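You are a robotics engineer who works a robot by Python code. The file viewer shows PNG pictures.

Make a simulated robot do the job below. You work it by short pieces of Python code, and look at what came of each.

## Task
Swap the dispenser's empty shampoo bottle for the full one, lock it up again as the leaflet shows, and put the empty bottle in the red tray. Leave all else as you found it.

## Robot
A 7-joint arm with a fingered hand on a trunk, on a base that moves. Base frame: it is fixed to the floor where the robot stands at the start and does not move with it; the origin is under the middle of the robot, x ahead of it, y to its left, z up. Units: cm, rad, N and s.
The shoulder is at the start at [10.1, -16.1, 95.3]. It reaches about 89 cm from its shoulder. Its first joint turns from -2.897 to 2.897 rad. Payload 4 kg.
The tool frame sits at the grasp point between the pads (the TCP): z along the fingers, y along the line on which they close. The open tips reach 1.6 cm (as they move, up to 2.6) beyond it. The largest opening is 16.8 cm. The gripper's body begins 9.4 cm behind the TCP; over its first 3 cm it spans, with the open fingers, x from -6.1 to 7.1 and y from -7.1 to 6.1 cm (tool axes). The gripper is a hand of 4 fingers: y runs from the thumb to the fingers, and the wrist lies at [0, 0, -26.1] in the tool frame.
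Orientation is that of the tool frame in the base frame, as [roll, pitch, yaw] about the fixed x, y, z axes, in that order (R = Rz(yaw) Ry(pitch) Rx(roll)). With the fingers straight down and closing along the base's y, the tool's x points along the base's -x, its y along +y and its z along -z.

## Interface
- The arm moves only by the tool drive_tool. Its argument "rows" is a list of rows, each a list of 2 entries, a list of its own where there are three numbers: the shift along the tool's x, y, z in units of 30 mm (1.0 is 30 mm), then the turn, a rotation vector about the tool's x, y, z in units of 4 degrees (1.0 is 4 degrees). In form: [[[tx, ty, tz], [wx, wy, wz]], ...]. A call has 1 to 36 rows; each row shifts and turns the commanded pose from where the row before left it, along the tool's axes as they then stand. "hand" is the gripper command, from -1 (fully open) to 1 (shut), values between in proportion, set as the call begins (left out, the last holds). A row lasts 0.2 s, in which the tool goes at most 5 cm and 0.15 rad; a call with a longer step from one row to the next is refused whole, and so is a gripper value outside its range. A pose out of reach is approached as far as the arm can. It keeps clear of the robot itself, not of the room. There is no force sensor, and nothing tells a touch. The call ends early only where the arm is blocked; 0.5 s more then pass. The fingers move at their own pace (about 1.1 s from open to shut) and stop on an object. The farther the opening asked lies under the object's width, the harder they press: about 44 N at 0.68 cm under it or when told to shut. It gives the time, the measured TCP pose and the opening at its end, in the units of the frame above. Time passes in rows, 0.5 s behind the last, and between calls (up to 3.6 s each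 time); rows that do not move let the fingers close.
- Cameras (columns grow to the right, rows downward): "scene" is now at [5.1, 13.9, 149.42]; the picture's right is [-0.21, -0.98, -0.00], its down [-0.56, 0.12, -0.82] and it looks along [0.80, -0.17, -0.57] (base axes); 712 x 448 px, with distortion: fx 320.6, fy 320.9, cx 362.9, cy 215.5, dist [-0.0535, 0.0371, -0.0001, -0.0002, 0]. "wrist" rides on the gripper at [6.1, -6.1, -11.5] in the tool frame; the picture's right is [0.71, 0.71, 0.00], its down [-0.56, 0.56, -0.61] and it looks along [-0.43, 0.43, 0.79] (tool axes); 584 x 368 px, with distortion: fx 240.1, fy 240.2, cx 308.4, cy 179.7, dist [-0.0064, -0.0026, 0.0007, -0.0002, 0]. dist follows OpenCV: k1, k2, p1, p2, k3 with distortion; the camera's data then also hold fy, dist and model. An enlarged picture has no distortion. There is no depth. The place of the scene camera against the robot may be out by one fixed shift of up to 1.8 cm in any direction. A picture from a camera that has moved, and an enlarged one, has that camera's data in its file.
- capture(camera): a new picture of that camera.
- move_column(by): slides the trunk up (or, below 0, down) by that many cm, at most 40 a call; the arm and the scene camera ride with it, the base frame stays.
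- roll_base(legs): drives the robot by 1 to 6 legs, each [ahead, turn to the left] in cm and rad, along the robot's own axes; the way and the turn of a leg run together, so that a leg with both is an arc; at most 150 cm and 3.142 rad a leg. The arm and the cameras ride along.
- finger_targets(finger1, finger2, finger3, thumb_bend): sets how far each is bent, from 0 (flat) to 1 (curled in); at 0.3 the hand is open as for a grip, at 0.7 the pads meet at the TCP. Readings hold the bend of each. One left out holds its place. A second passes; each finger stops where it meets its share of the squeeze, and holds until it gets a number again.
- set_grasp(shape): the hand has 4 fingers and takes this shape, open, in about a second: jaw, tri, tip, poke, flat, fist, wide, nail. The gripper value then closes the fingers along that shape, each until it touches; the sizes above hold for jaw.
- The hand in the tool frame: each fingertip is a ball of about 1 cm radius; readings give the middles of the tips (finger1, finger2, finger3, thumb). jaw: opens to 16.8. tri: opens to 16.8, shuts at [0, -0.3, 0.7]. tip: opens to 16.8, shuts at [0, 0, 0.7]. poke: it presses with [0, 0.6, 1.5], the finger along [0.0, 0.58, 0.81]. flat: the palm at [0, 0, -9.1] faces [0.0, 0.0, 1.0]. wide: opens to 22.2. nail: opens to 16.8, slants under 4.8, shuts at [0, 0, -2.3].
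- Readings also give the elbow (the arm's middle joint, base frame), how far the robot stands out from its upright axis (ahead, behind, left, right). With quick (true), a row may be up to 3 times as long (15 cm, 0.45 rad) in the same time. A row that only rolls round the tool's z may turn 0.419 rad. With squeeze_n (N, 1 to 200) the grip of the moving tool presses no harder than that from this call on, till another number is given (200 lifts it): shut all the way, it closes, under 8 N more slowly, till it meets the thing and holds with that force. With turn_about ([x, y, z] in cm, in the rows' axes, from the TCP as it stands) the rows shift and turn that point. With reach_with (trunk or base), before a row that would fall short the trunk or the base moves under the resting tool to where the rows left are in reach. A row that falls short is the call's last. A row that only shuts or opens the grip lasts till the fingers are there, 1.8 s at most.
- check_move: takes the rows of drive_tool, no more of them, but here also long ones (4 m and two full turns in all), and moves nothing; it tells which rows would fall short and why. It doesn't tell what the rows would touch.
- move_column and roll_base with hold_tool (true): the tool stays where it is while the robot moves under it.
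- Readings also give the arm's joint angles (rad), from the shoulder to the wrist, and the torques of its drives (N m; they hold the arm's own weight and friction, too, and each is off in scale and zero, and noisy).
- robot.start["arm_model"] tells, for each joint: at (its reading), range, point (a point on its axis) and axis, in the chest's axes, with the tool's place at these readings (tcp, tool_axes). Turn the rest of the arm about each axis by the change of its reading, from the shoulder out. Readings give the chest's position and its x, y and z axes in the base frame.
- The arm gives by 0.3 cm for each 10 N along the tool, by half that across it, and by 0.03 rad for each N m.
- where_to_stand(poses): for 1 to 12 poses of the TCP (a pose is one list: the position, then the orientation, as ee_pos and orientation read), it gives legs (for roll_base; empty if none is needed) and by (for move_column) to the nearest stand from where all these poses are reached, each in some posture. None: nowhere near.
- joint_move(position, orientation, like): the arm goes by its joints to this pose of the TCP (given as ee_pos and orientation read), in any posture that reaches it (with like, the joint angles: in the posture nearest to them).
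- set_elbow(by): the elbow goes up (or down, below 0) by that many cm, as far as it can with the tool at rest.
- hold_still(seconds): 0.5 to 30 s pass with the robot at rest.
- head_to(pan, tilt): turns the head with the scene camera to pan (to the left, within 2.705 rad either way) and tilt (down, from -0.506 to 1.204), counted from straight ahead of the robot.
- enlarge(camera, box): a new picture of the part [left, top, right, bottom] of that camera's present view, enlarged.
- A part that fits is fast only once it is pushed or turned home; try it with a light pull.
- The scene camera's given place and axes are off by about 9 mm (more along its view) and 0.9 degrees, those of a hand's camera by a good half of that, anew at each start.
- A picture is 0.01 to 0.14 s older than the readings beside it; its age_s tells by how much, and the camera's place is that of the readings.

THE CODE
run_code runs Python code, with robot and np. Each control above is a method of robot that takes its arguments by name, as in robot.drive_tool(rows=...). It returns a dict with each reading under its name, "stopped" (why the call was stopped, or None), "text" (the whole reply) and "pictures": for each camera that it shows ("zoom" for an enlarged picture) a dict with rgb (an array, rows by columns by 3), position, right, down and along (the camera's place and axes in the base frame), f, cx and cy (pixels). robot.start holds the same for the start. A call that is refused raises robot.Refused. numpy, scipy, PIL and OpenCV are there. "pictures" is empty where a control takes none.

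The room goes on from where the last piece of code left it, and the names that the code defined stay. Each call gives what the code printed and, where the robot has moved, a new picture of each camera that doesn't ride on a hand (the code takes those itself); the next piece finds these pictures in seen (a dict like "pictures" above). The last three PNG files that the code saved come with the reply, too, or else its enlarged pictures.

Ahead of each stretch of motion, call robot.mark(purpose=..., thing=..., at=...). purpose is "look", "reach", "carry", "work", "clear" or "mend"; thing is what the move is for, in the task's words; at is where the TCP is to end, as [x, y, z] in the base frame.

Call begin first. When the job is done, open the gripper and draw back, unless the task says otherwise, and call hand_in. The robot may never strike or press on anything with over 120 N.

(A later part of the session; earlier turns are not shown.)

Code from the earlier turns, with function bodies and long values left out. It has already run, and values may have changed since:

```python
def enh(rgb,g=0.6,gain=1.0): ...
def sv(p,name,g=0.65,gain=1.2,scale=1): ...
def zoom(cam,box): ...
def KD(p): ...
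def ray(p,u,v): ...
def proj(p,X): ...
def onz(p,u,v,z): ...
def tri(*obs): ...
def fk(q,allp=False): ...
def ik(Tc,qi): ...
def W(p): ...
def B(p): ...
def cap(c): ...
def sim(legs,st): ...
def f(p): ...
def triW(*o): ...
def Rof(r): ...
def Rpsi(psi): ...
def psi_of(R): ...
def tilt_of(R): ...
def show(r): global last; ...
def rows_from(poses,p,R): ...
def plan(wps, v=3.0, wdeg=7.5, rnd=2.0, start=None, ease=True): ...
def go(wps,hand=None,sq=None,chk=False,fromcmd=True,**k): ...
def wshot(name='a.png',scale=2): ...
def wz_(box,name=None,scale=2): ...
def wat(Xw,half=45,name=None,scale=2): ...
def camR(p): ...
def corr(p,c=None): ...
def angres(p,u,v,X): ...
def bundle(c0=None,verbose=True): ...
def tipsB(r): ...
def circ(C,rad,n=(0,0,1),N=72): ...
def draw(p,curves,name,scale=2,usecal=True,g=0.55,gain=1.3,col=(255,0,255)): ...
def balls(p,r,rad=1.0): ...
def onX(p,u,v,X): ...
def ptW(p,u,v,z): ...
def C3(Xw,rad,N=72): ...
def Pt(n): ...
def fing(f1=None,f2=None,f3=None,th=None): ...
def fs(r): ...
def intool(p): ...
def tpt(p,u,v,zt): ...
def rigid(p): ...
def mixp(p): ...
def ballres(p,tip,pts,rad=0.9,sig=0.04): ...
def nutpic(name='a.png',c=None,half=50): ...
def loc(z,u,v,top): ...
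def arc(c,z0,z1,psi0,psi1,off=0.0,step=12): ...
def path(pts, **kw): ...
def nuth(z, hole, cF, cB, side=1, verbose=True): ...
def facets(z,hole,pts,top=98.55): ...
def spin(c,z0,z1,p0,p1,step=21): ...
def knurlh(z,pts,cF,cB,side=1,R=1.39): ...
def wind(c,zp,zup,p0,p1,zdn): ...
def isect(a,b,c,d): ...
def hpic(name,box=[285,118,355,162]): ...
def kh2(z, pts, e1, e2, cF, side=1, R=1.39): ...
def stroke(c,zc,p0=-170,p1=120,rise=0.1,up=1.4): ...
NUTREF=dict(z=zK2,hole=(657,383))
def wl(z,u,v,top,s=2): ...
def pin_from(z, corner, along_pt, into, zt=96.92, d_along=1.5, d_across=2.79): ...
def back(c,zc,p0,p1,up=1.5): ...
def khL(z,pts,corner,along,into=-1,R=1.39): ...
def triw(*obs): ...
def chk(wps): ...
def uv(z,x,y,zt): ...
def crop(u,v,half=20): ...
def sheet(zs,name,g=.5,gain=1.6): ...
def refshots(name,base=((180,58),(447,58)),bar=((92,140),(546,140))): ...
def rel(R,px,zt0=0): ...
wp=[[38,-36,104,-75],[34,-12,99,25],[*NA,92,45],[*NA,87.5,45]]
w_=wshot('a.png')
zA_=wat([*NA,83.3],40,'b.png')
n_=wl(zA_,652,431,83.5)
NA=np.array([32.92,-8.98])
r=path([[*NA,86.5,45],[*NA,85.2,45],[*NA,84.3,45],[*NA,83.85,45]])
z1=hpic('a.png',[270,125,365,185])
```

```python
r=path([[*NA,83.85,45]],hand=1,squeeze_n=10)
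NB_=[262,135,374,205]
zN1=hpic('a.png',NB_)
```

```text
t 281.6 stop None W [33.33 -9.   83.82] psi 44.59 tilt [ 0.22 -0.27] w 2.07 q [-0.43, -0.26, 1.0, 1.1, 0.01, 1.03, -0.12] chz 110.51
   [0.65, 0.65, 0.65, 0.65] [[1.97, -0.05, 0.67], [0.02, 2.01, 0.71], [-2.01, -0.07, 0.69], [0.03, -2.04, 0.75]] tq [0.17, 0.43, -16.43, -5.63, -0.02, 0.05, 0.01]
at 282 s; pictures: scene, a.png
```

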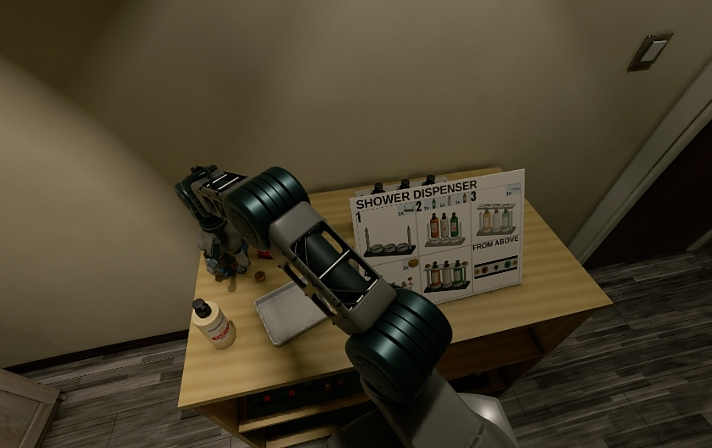

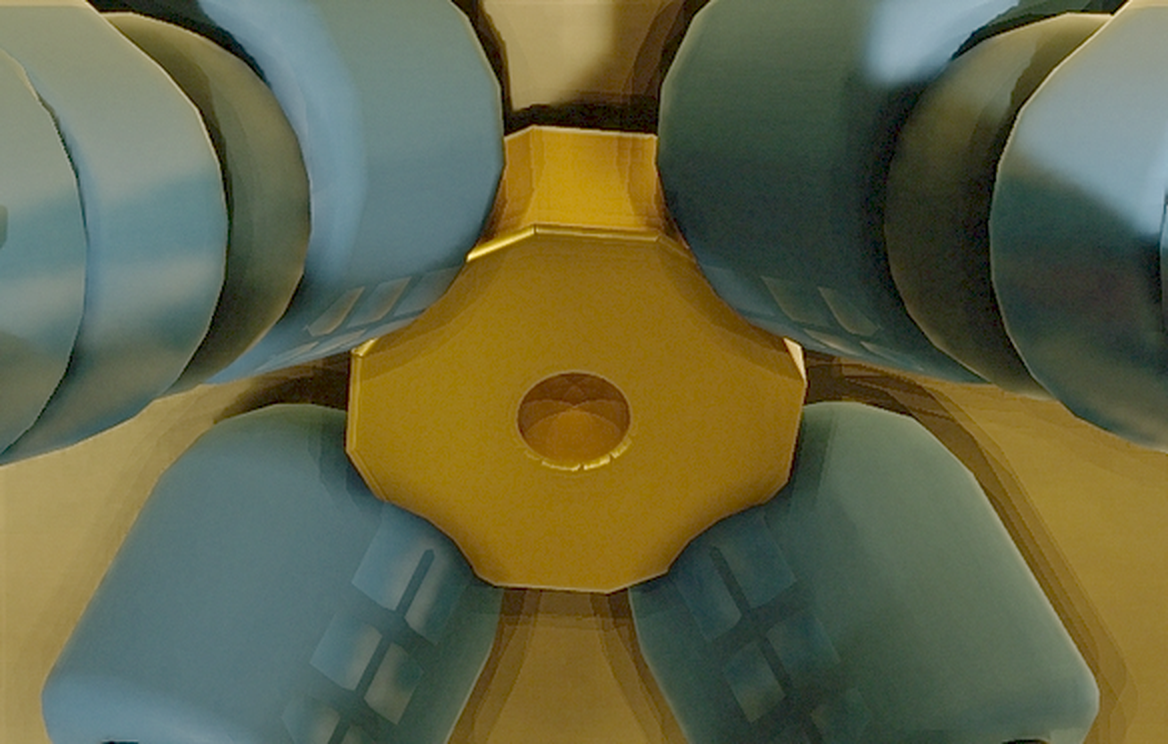

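```python
SR=np.array([38.2,-68.3])
robot.mark(purpose='carry',thing='thumb nut',at=B([*SR,99.25]).tolist())
r=go([[*NA,90,45],[37.5,-24,104,45],[38.2,-40,104.5,45.5],[*SR,104.5,46],[*SR,103.0,46]],v=3.2,rnd=3);fs(r)
w_=wshot('a.png')
zS1=hpic('b.png',[262,100,374,170])
zN2=hpic('c.png',NB_)
```

```text
t 287.1 stop None W [ 38.18 -68.54 102.98] psi 45.62 tilt [0.02 0.11] w 2.08 q [0.34, -0.01, 0.63, 1.08, 0.0, 1.43, -1.14] chz 110.51
   [0.65, 0.65, 0.65, 0.65] [[1.97, -0.05, 0.67], [0.02, 2.01, 0.71], [-2.0, -0.04, 0.62], [0.03, -2.04, 0.75]] tq [0.76, 0.36, -14.77, -5.77, -0.06, 0.0, 0.05]
at 287 s; pictures: scene, a.png, b.png, c.png
```

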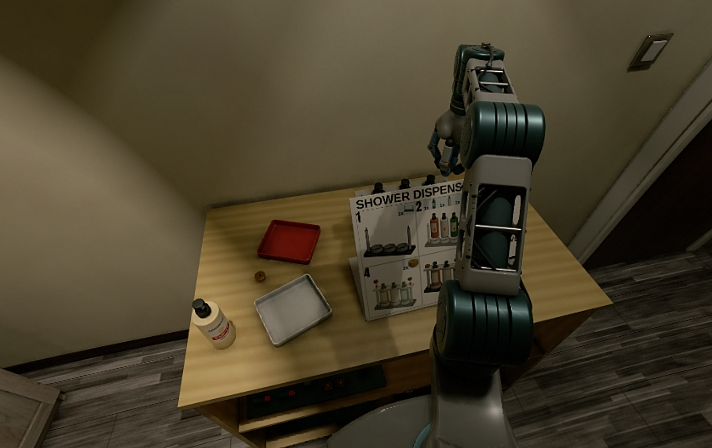

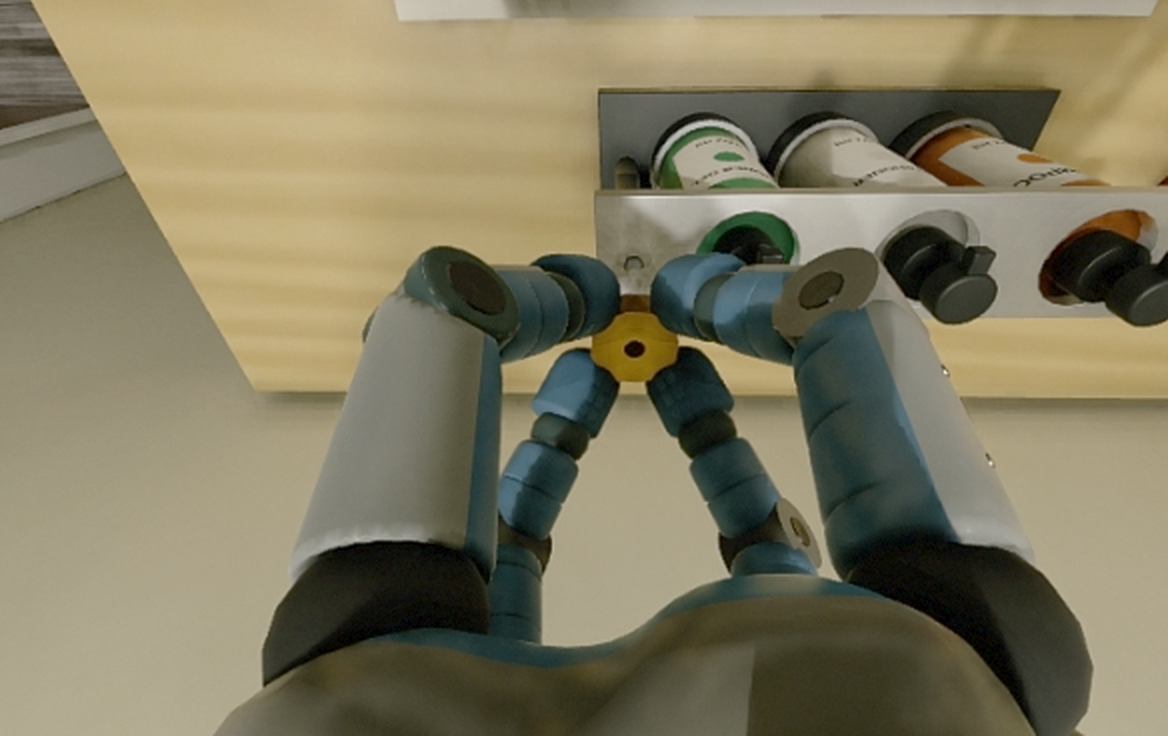

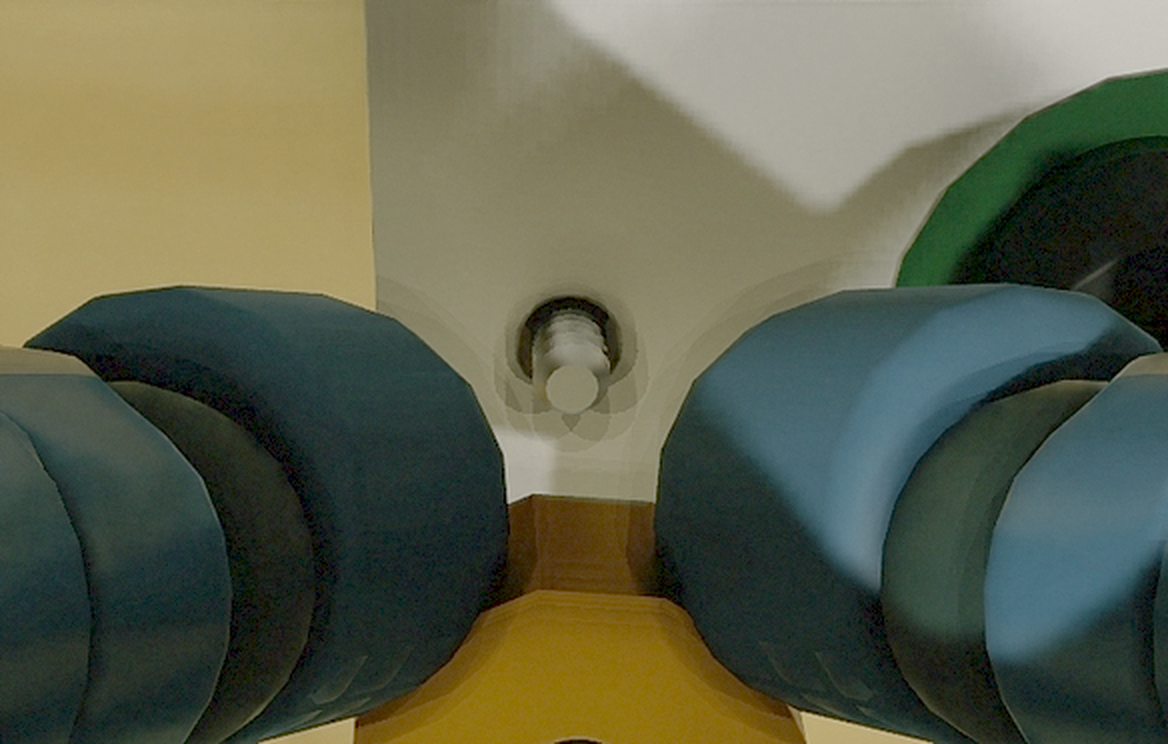

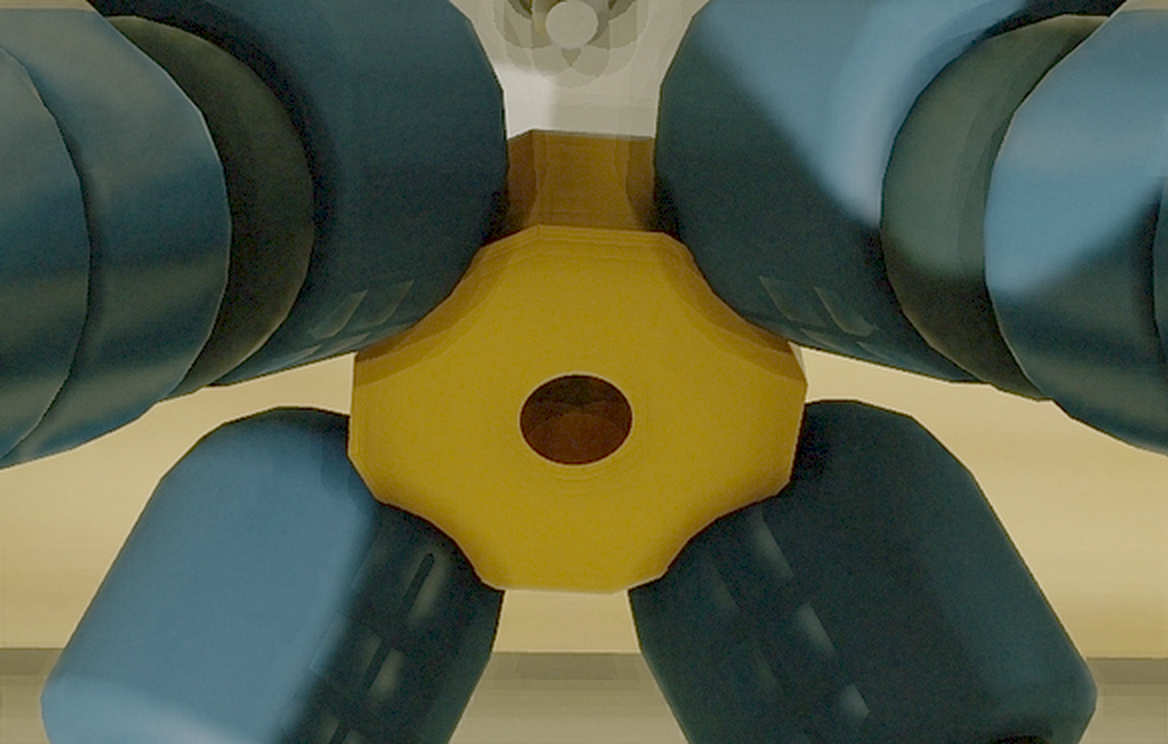

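```python
h_=wl(zS1,569,342,96.92);print('hole',h_)
for zt in (97.6,97.7,97.8,97.9): print(zt,wl(zS1,572,389,zt))
nt=tpt(zN2,576/2,419/2,0.34);nW=W(zN2['p']+zN2['R']@nt);print('nut tool',nt,'W',nW, 'TCP',W(zN2['p']))
print('nut flats',np.linalg.norm(tpt(zN2,349/2,454/2,0.34)-tpt(zN2,807/2,384/2,0.34)))
zc1=crop(305,97,16);zc2=crop(440,96,16);zc3=crop(300,47,16)
sheet([zc1,zc2,zc3],'a.png')
print(NUTREF if not isinstance(NUTREF,dict) else NUTREF.keys())
```

```text
hole [ 38.11 -68.39  96.92]
97.6 [ 38.16 -68.39  97.6 ]
97.7 [ 38.11 -68.39  97.7 ]
97.8 [ 38.06 -68.4   97.8 ]
97.9 [ 38.  -68.4  97.9]
nut tool [0.02 0.03 0.34] W [ 38.19 -68.51 102.64] TCP [ 38.18 -68.54 102.98]
nut flats 2.829416645865289
dict_keys(['z', 'hole'])
at 287 s; pictures: a.png
```

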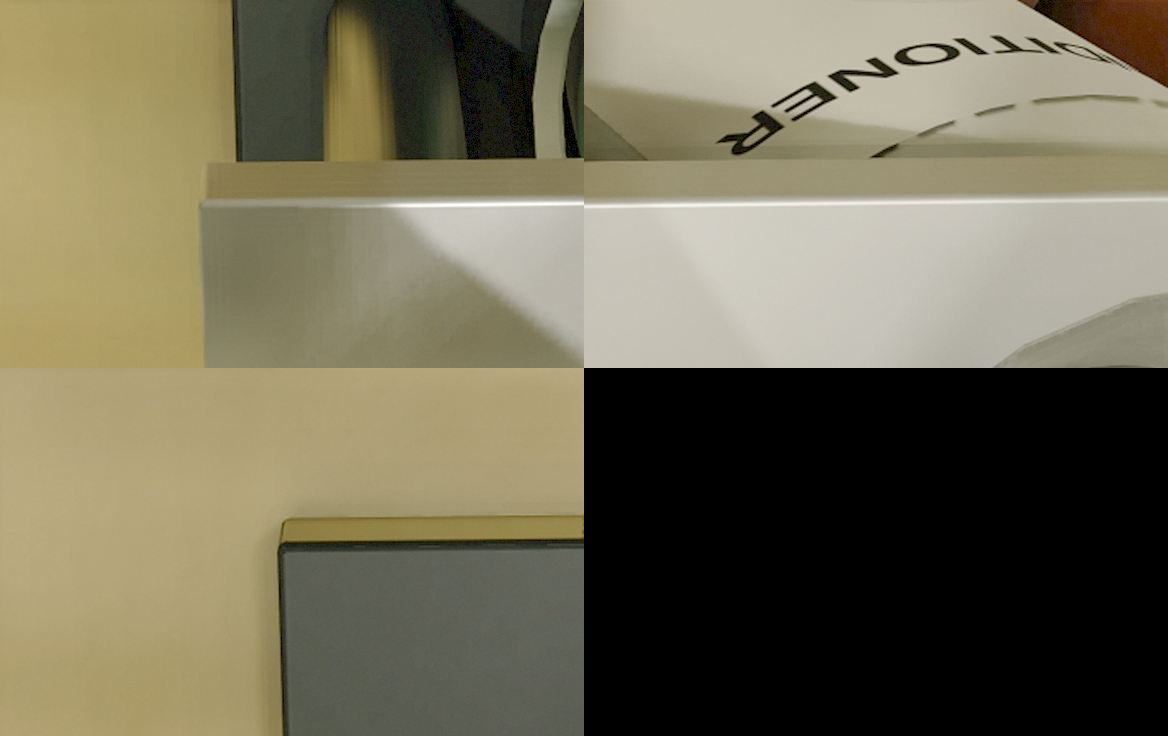

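```python
def pinR(zc1,c,zc2,e):
    a=wl(zc1,c[0]*2,c[1]*2,96.92);b=wl(zc2,e[0]*2,e[1]*2,96.92);d=(b-a)/np.linalg.norm(b-a);n=np.array([d[1],-d[0],0])
    if n[0]<0:n=-n
    p=a+d*1.5+n*2.79;print('corner',a,'dir %.2f'%np.degrees(np.arctan2(d[1],d[0])),'pin',p,'rel TCP',(p-W(zc1['p']))[:2]);return p
p0_=pinR(zc1,(200,203),zc2,(292,201))
SR=SR+np.array([-0.08,0.12])
r=path([[*SR,102.3,46],[*SR,101.2,46],[*SR,100.4,46],[*SR,100.0,46]])
def cropW(Xw,half=16):
    w=cap('wrist');u,v=proj(w,B(Xw))[0];return crop(u,v,half)
cR=wl(zc1,400,406,96.92);eR=wl(zc2,584,402,96.92)
zc1b=cropW(cR);zc2b=cropW(eR);zN3_=wz_(NB_)
sheet([zc1b,zc2b,zN3_,zN2],'a.png')
```

```text
corner [ 35.36 -69.96  96.92] dir 91.37 pin [ 38.11 -68.39  96.92] rel TCP [-0.07  0.15]
t 288.5 stop None W [ 38.12 -68.34 100.1 ] psi 45.62 tilt [0.02 0.02] w 2.11 q [0.33, -0.01, 0.64, 1.18, 0.0, 1.33, -1.14] chz 110.51
   [0.65, 0.65, 0.65, 0.65] [[1.97, -0.05, 0.67], [0.02, 2.01, 0.71], [-2.0, -0.04, 0.62], [0.03, -2.04, 0.75]] tq [-0.09, 0.32, -14.47, -5.91, 0.03, 0.0, 0.04]
at 288 s; pictures: scene, a.png
```

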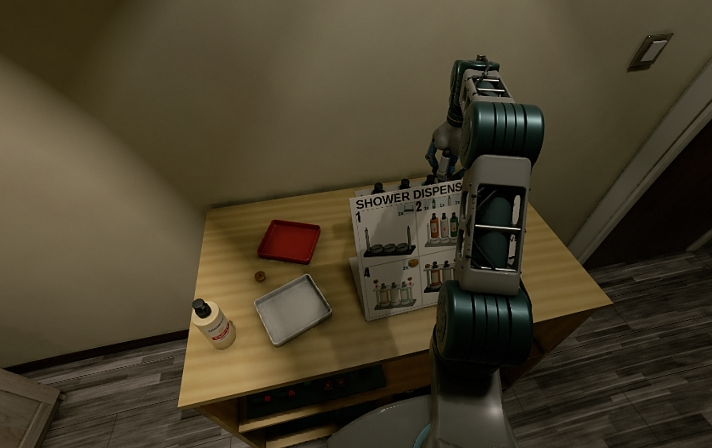

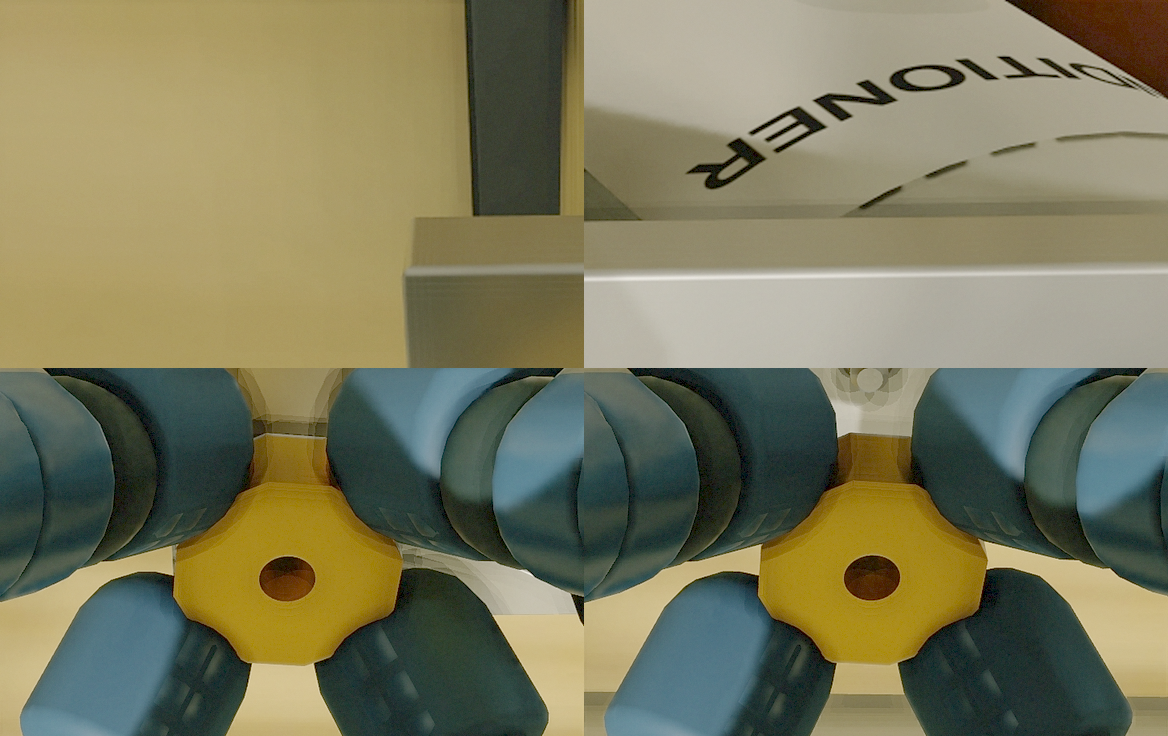

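```python
p1_=pinR(zc1b,(404,273),zc2b,(292,274))
nt=tpt(zN3_,287.5,211,0.34);nW=W(zN3_['p']+zN3_['R']@nt);print('nut tool',nt,'W',nW,'d',(p1_-nW)[:2])
```

```text
corner [ 35.42 -69.98  96.92] dir 91.56 pin [ 38.17 -68.41  96.92] rel TCP [ 0.05 -0.07]
nut tool [-0.    0.04  0.34] W [ 38.15 -68.31  99.76] d [ 0.02 -0.1 ]
at 288 s; pictures: none, as the robot has not moved
```

```python
SR=SR+np.array([0.01,-0.08])
r=path([[*SR,99.85,46],[*SR,99.6,46],[*SR,99.35,46],[*SR,99.15,46]])
zc1c=cropW(cR+[0.3,0,0],20);zc2c=cropW(eR+[0.3,0,0],20);zN4_=wz_(NB_)
sheet([zc1c,zc2c,zN4_,zN3_],'a.png')
w_=wshot('b.png')
```

```text
t 289.8 stop None W [ 38.1  -68.35  99.22] psi 45.62 tilt [0.19 0.03] w 2.11 q [0.33, -0.01, 0.64, 1.2, -0.0, 1.3, -1.14] chz 110.51
   [0.65, 0.65, 0.65, 0.65] [[1.97, -0.05, 0.67], [0.02, 2.01, 0.71], [-2.01, 0.01, 0.65], [0.03, -2.04, 0.75]] tq [0.49, 0.65, -13.57, -5.03, 0.16, 0.95, 0.03]
at 290 s; pictures: scene, a.png, b.png
```

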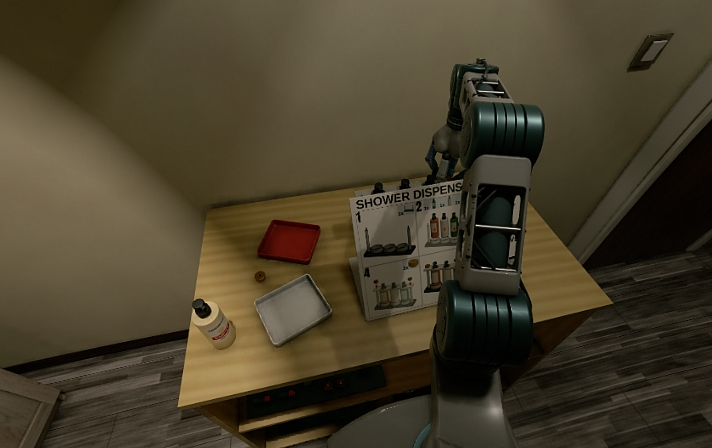

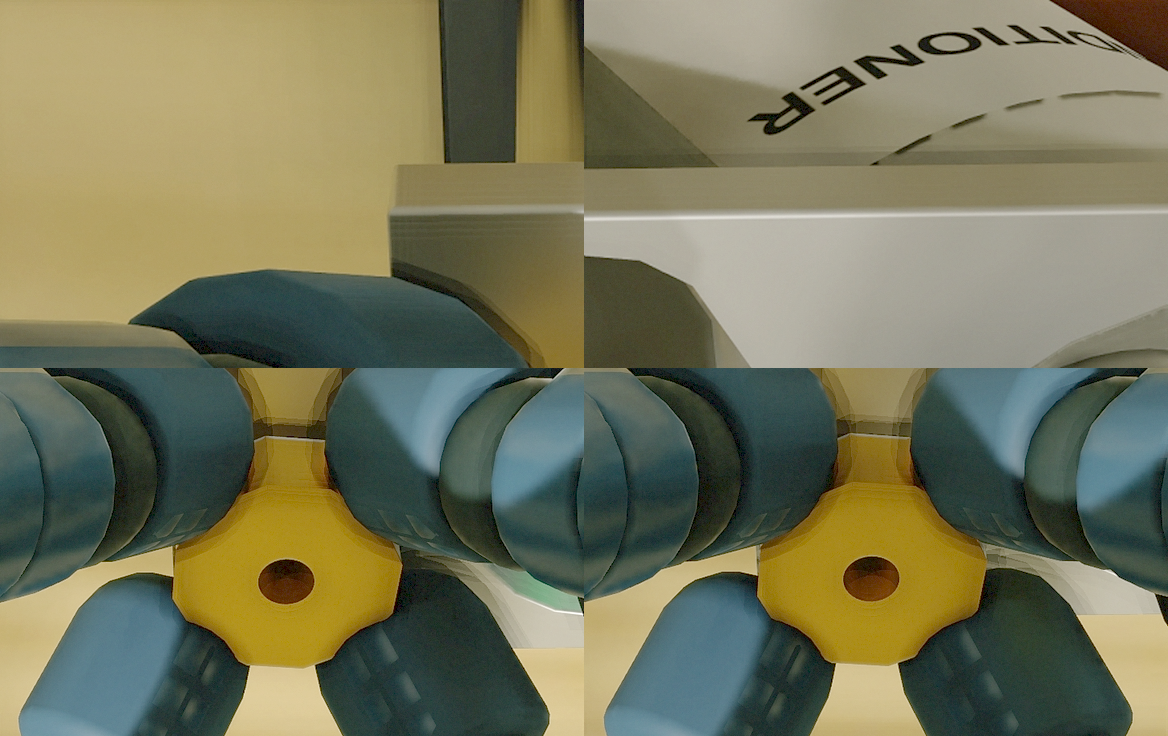

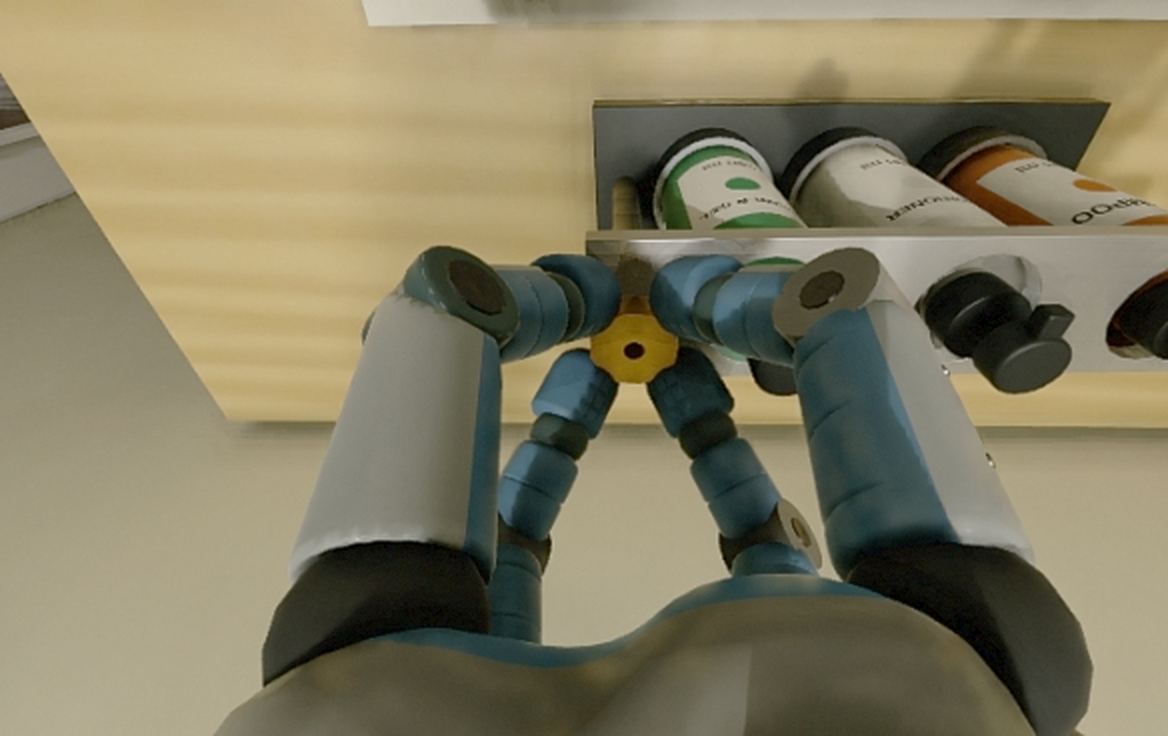

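```python
p2_=pinR(zc1c,(389,211),zc2c,(292,213))
nt=tpt(zN4_,286.5,214,0.32);nW=W(zN4_['p']+zN4_['R']@nt);print('nut tool',nt,'W',nW,'d',(p2_-nW)[:2])
print(NUTREF['hole'], W(NUTREF['z']['p']))
z=wz_([296,140,340,168]);sv(z,'a.png',g=.5,gain=1.6,scale=2)
```

```text
corner [ 35.36 -69.93  96.92] dir 91.52 pin [ 38.11 -68.35  96.92] rel TCP [0. 0.]
nut tool [-0.04  0.06  0.32] W [ 38.17 -68.34  98.9 ] d [-0.06 -0.02]
(657, 383) [ 38.3  -68.39  99.24]
at 290 s; pictures: a.png
```

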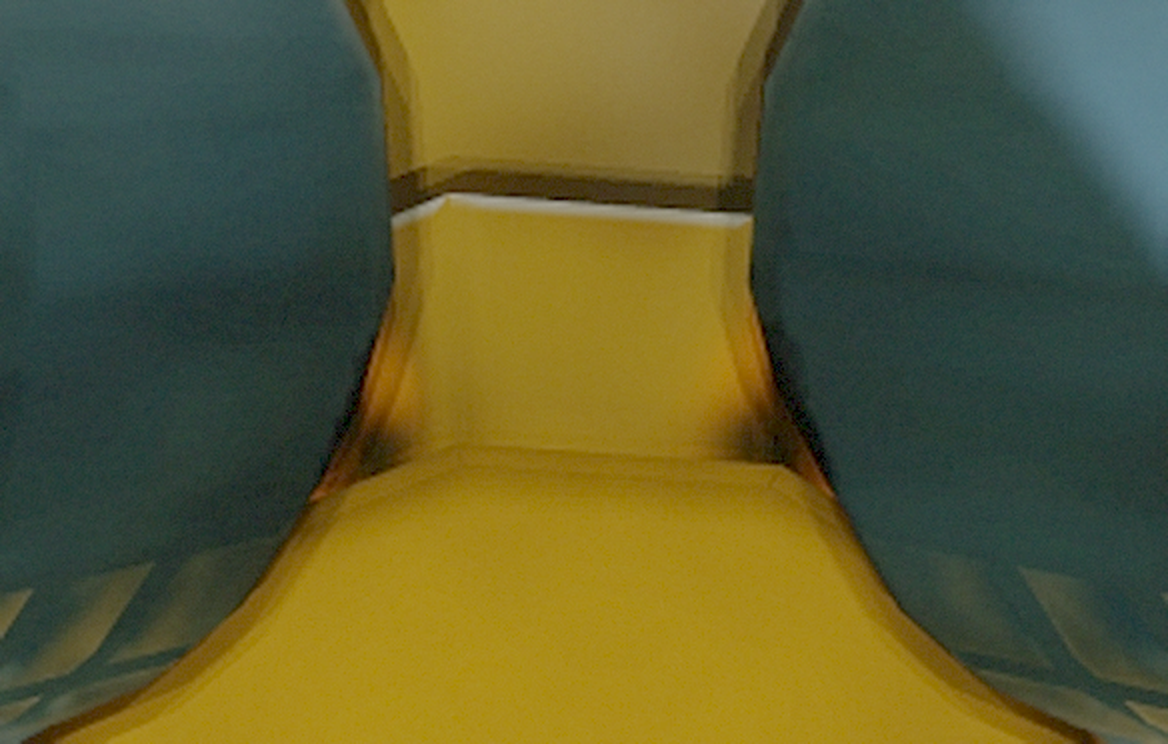

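```python
robot.mark(purpose='reach',thing='thumb nut',at=B([*SR,100.7]).tolist())
r=path([[*SR,99.2,46]],hand=0.56)
zN5=hpic('a.png',NB_)
r=path([[*SR,100.2,46],[*SR,101.4,46],[*SR,101.9,46]])
zN6=hpic('b.png',[262,105,374,175])
```

```text
t 290.8 stop None W [ 38.04 -68.34  99.23] psi 45.62 tilt [0.02 0.02] w 3.79 q [0.33, -0.01, 0.64, 1.2, 0.0, 1.3, -1.14] chz 110.51
   [0.61, 0.61, 0.61, 0.61] [[2.79, 0.0, 0.66], [0.01, 2.82, 0.74], [-2.77, 0.02, 0.7], [-0.02, -2.78, 0.62]] tq [0.18, 0.24, -13.96, -5.87, 0.04, 0.09, 0.07]
t 291.8 stop None W [ 38.06 -68.28 101.85] psi 45.62 tilt [0.02 0.02] w 3.74 q [0.33, -0.01, 0.62, 1.13, 0.0, 1.39, -1.14] chz 110.51
   [0.61, 0.61, 0.61, 0.61] [[2.79, 0.0, 0.66], [0.01, 2.82, 0.74], [-2.77, 0.02, 0.7], [-0.02, -2.78, 0.62]] tq [0.18, 0.3, -14.0, -6.13, -0.06, 0.16, 0.06]
at 292 s; pictures: scene, a.png, b.png
```

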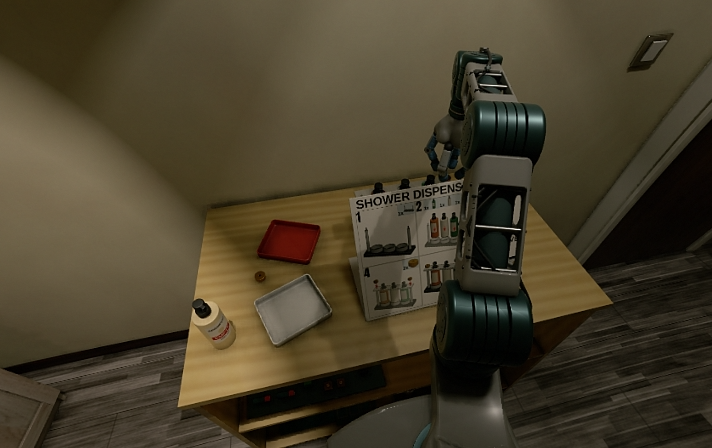

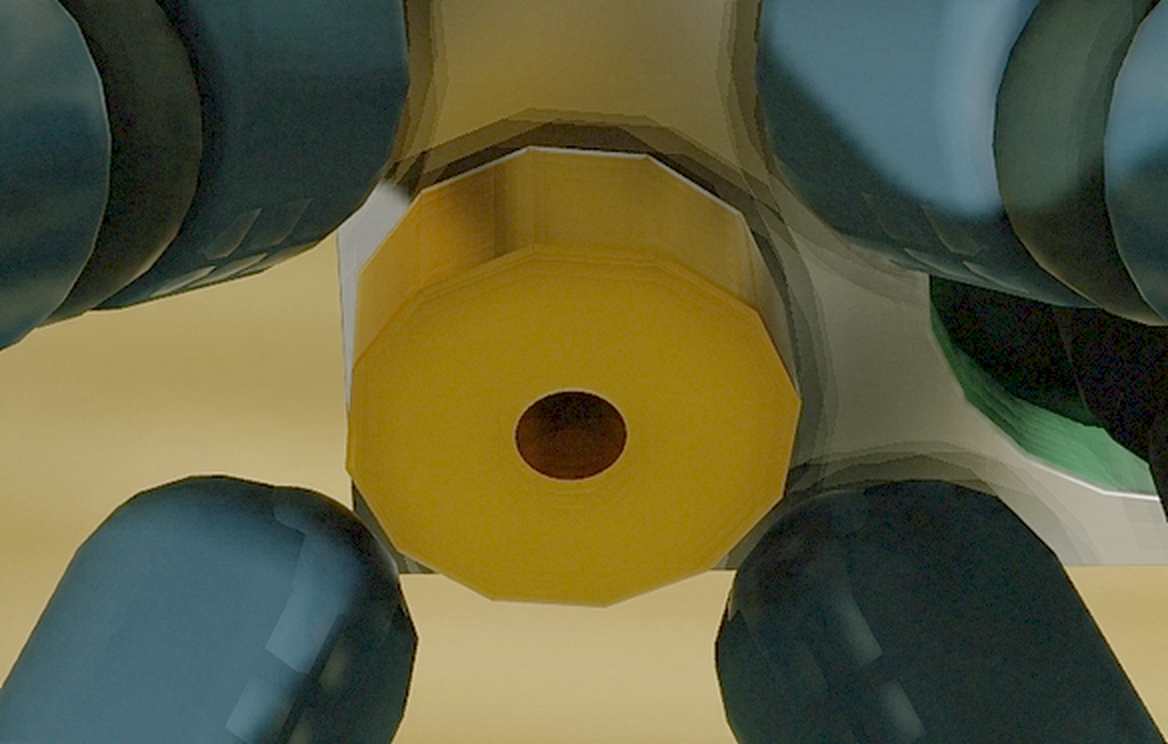

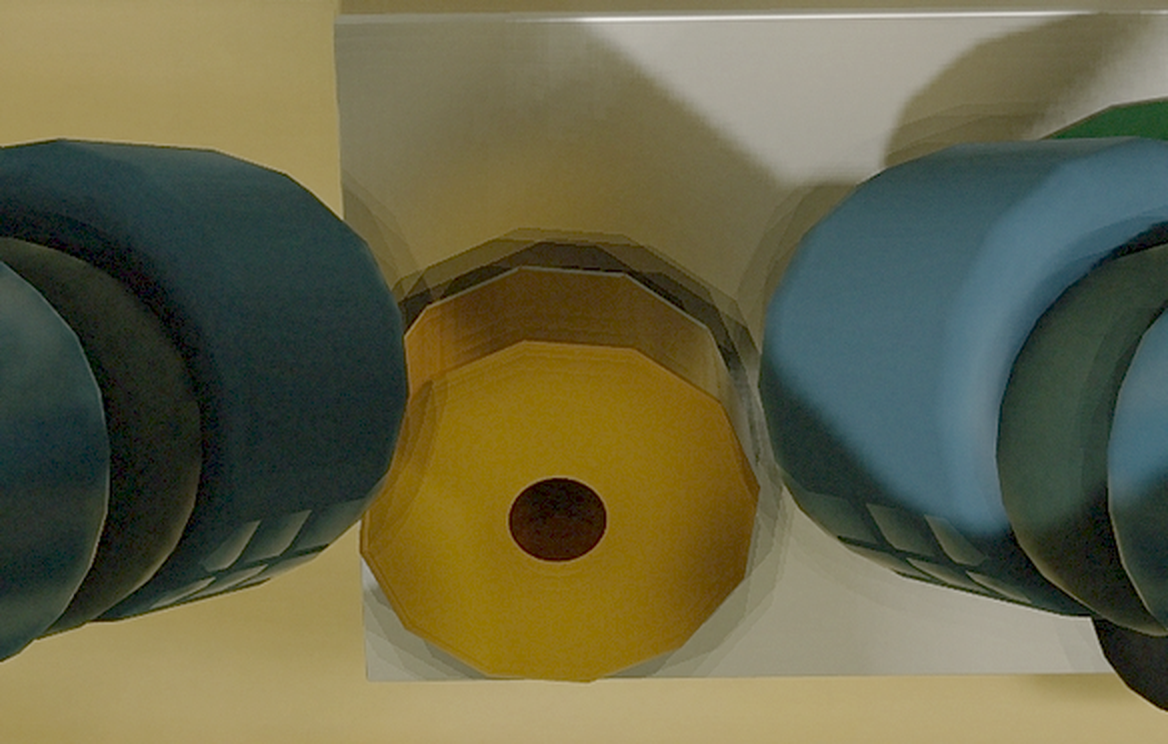

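```python
print(nuth(zN6,(558,519),(335,21),(367,682),1))
print(wl(zN6,558,519,98.9),W(zN6['p']))
kh2(zN6,[(519,267),(625,272),(705,324)],(335,21),(367,682),None)
print(SR)
```

```text
w 5.594 h 1.991 miss 0.009 pin tool [-0.08  0.04  4.91] W [ 38.15 -68.31  96.94]
(np.float64(1.9913992031866599), array([-0.08,  0.04,  4.91]))
[ 38.17 -68.3   98.9 ] [ 38.06 -68.28 101.85]
[(0.896, 11.6), (0.848, 10.6), (0.835, 10.9)] [-0.09  0.05  4.93] [ 38.16 -68.31  96.92]
[ 38.13 -68.26]
at 292 s; pictures: none, as the robot has not moved
```

```python
c_=[38.22,-68.30]
robot.mark(purpose='work',thing='thumb nut',at=B([*c_,100.4]).tolist())
r=fing(0.69,0.69,0.69,0.69)
r=path([[*c_,101.9,46]]+spin(c_,101.9,101.9,46,120,step=22),squeeze_n=44)
```

```text
t 293.1 stop None W [ 38.06 -68.28 101.83] psi 45.62 tilt [0.02 0.02] w 0.87 q [0.33, -0.01, 0.62, 1.13, 0.0, 1.39, -1.14] chz 110.51
   [0.65, 0.65, 0.65, 0.68] [[1.88, -0.05, 0.72], [0.0, 1.92, 0.7], [-1.85, 0.05, 0.7], [-0.01, -1.44, 0.64]] tq [0.15, 0.27, -14.09, -6.14, -0.01, 0.09, 0.03]
t 295.0 stop None W [ 38.05 -68.5  101.81] psi 119.83 tilt [-0.23 -0.17] w 0.27 q [0.48, -0.22, 0.65, 1.09, 0.01, 1.4, -2.4] chz 110.51
   [0.68, 0.68, 0.68, 0.69] [[1.28, 0.05, 0.73], [0.02, 1.25, 0.68], [-1.31, 0.06, 0.66], [0.06, -1.21, 0.71]] tq [0.12, 0.25, -14.39, -6.11, 0.06, 0.1, 0.0]
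at 295 s; pictures: scene
```

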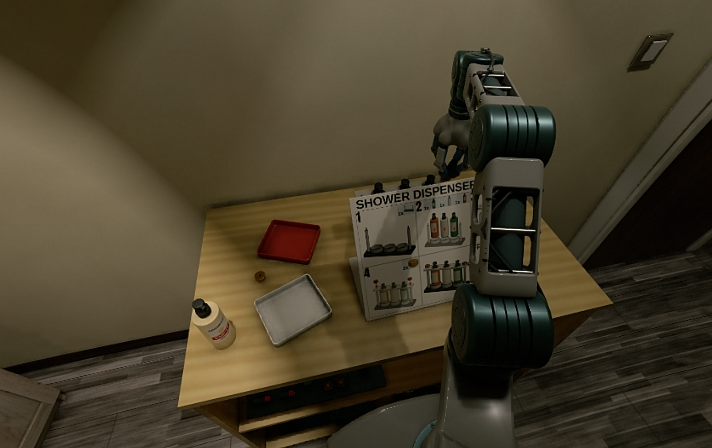

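```python
c_=[38.24,-68.26]
r=path([[*c_,101.1,120],[*c_,100.6,120],[*c_,100.3,120]])
zK0=hpic('a.png',[262,100,374,170])
```

```text
t 296.0 stop None W [ 38.1  -68.42 100.87] psi 119.60 tilt [-0.03 -0.06] w 0.18 q [0.49, -0.22, 0.65, 1.13, 0.01, 1.36, -2.39] chz 110.44
   [0.69, 0.69, 0.69, 0.69] [[1.22, -0.04, 0.77], [0.02, 1.25, 0.68], [-1.23, -0.04, 0.67], [0.06, -1.21, 0.71]] tq [0.02, -0.09, -10.21, -3.26, 0.04, -0.06, 0.02]
at 296 s; pictures: scene, a.png
```

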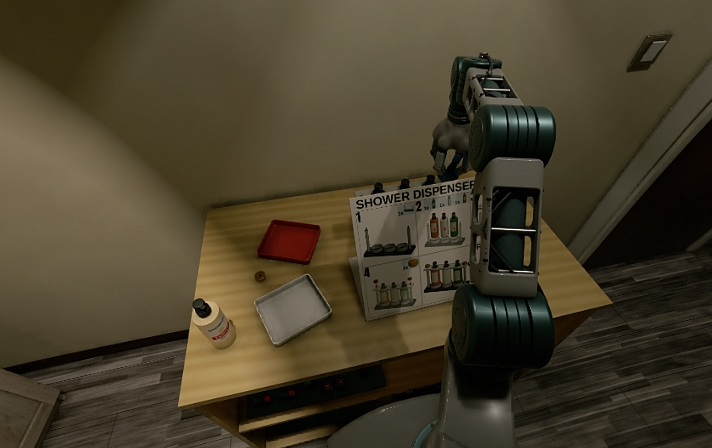

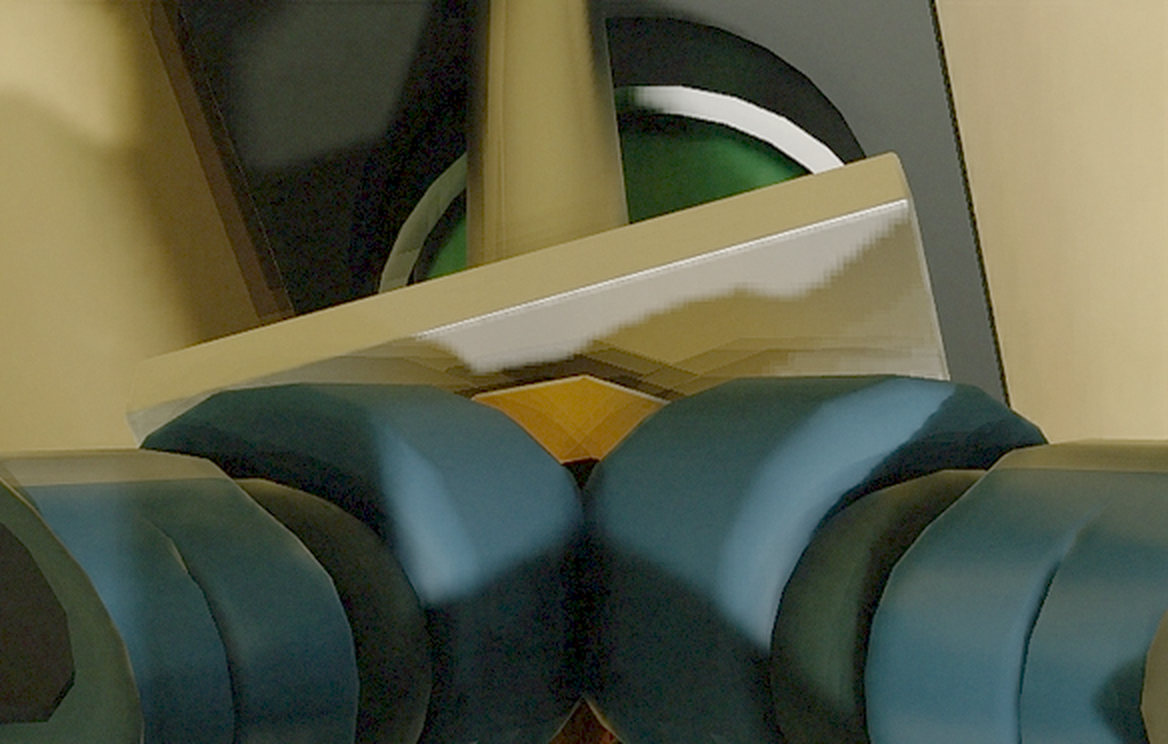

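```python
kh2(zK0,[(585,376)],(908,203),(127,413),None)
r=path(spin(c_,100.3,100.2,120,-170,step=20))
zK1=hpic('a.png',[262,100,374,170])
```

```text
[(0.865, 11.4)] [-0.01  0.08  3.95] [ 38.06 -68.34  96.92]
t 299.9 stop None W [ 38.14 -68.32 100.81] psi -170.39 tilt [0.2  0.03] w 0.21 q [-0.05, 0.5, 0.71, 1.03, -0.01, 1.4, 2.51] chz 110.43
   [0.69, 0.69, 0.69, 0.69] [[1.22, -0.04, 0.77], [0.02, 1.25, 0.68], [-1.18, -0.01, 0.7], [0.06, -1.21, 0.71]] tq [-1.23, -0.17, -10.01, -3.07, 0.02, 0.16, -0.02]
at 300 s; pictures: scene, a.png
```

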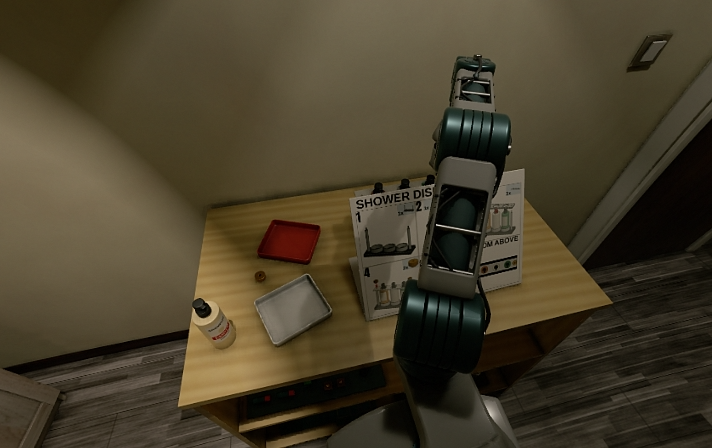

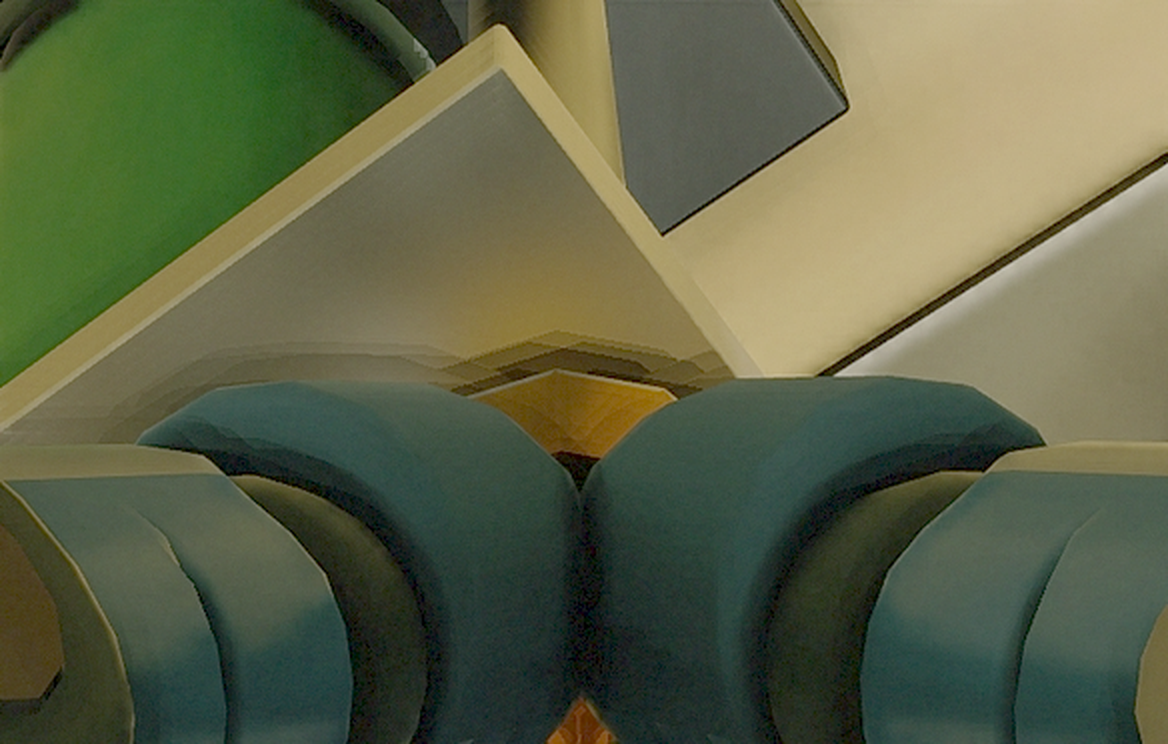

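```python
kh2(zK1,[(556,369),(667,391)],(503,70),(735,376),None,side=-1)
r=back(c_,100.2,120,-170,up=1.5)
zK2=hpic('a.png',[262,100,374,170])
```

```text
[(0.752, 29.3), (0.779, 27.6)] [0.01 0.07 3.89] [ 38.09 -68.34  96.92]
t 304.1 stop None W [ 38.2  -68.39 100.67] psi 119.71 tilt [0.17 0.06] w 0.29 q [0.5, -0.23, 0.65, 1.13, -0.0, 1.36, -2.38] chz 110.48
   [0.68, 0.69, 0.68, 0.69] [[1.28, -0.02, 0.71], [0.02, 1.25, 0.68], [-1.28, -0.01, 0.68], [0.06, -1.21, 0.71]] tq [-0.31, 0.16, -8.43, -2.89, -0.08, -0.02, 0.07]
at 304 s; pictures: scene, a.png
```

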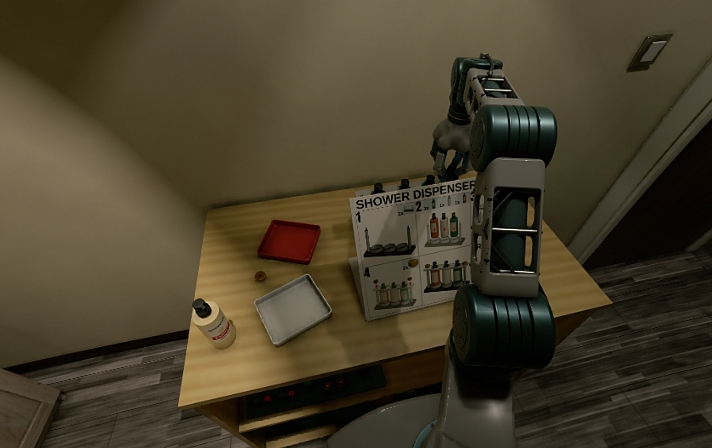

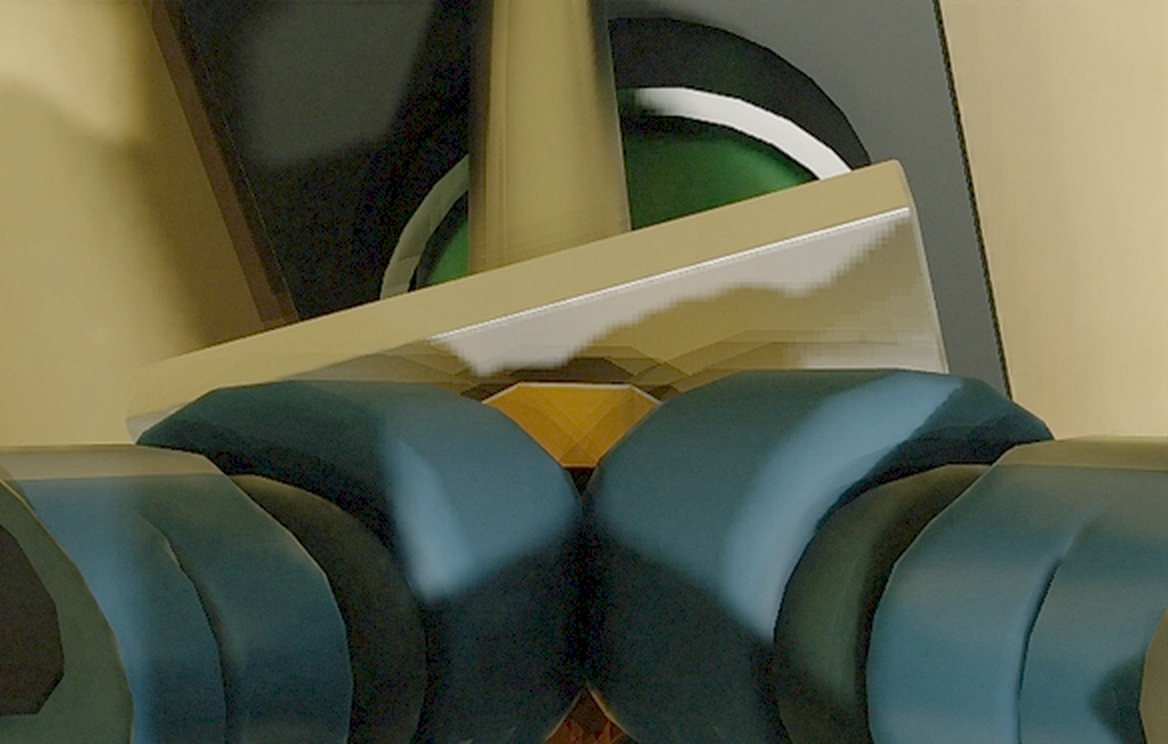

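```python
kh2(zK2,[(517,382),(628,385)],(910,210),(126,420),None)
```

```text
[(0.744, 29.4), (0.769, 28.9)] [0.01 0.04 3.75] [ 38.18 -68.35  96.92]
at 304 s; pictures: none, as the robot has not moved
```

```python
zc=100.2
for i in range(3):
    r=path(spin(c_,zc,zc-0.08,120,-170,step=20));zc-=0.08
    if r['stopped']: break
    r=back(c_,zc,120,-170,up=1.5)
    if r['stopped']: break
zK3=hpic('a.png',[262,100,374,170])
```

```text
t 307.8 stop None W [ 38.16 -68.31 100.62] psi -170.10 tilt [ 0.39 -0.05] w 0.14 q [-0.05, 0.5, 0.71, 1.03, -0.01, 1.4, 2.5] chz 110.47
   [0.69, 0.69, 0.69, 0.69] [[1.23, 0.01, 0.55], [0.02, 1.21, 0.58], [-1.28, -0.01, 0.71], [0.06, -1.21, 0.71]] tq [-1.29, -0.38, -9.47, -2.98, -0.07, -0.01, 0.05]
t 312.1 stop None W [ 38.13 -68.26 100.61] psi 119.83 tilt [-0.   -0.11] w 0.21 q [0.52, -0.27, 0.66, 1.12, 0.0, 1.36, -2.37] chz 110.48
   [0.69, 0.68, 0.68, 0.69] [[1.23, 0.01, 0.55], [0.04, 1.34, 0.69], [-1.29, -0.06, 0.64], [-0.03, -1.16, 0.56]] tq [-0.71, -0.55, -9.64, -2.85, -0.05, -0.17, -0.05]
t 315.9 stop None W [ 38.14 -68.43 100.56] psi -169.98 tilt [ 0.11 -0.1 ] w 0.33 q [-0.03, 0.47, 0.7, 1.05, 0.01, 1.39, 2.5] chz 110.46
   [0.68, 0.7, 0.68, 0.69] [[1.32, 0.02, 0.77], [0.01, 1.18, 0.59], [-1.29, -0.06, 0.64], [-0.04, -1.3, 0.74]] tq [-1.22, 0.38, -10.23, -2.93, -0.06, 0.1, 0.08]
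t 320.2 stop None W [ 38.23 -68.43 100.62] psi 119.66 tilt [ 0.14 -0.02] w 0.2 q [0.55, -0.3, 0.66, 1.12, -0.0, 1.36, -2.36] chz 110.49
   [0.68, 0.68, 0.68, 0.69] [[1.32, 0.02, 0.77], [0.02, 1.33, 0.73], [-1.29, -0.06, 0.64], [-0.04, -1.19, 0.7]] tq [-0.99, 0.08, -7.88, -2.36, -0.03, 0.15, 0.02]
t 324.0 stop None W [ 38.18 -68.3  100.3 ] psi -170.27 tilt [0.44 0.02] w 0.16 q [-0.02, 0.46, 0.7, 1.06, -0.01, 1.38, 2.52] chz 110.46
   [0.69, 0.69, 0.69, 0.69] [[1.36, 0.02, 0.63], [0.01, 1.15, 0.57], [-1.22, 0.02, 0.51], [0.0, -1.16, 0.5]] tq [-0.66, 0.55, -8.77, -2.05, -0.06, -0.16, 0.09]
t 328.3 stop None W [ 38.22 -68.43 100.54] psi 119.88 tilt [ 0.2  -0.12] w 0.21 q [0.56, -0.31, 0.66, 1.12, 0.01, 1.36, -2.37] chz 110.49
   [0.69, 0.69, 0.68, 0.69] [[1.22, 0.01, 0.62], [0.02, 1.21, 0.66], [-1.34, -0.08, 0.71], [-0.02, -1.18, 0.74]] tq [-0.47, 0.65, -8.13, -2.48, -0.05, 0.06, 0.1]
at 328 s; pictures: scene, a.png
```

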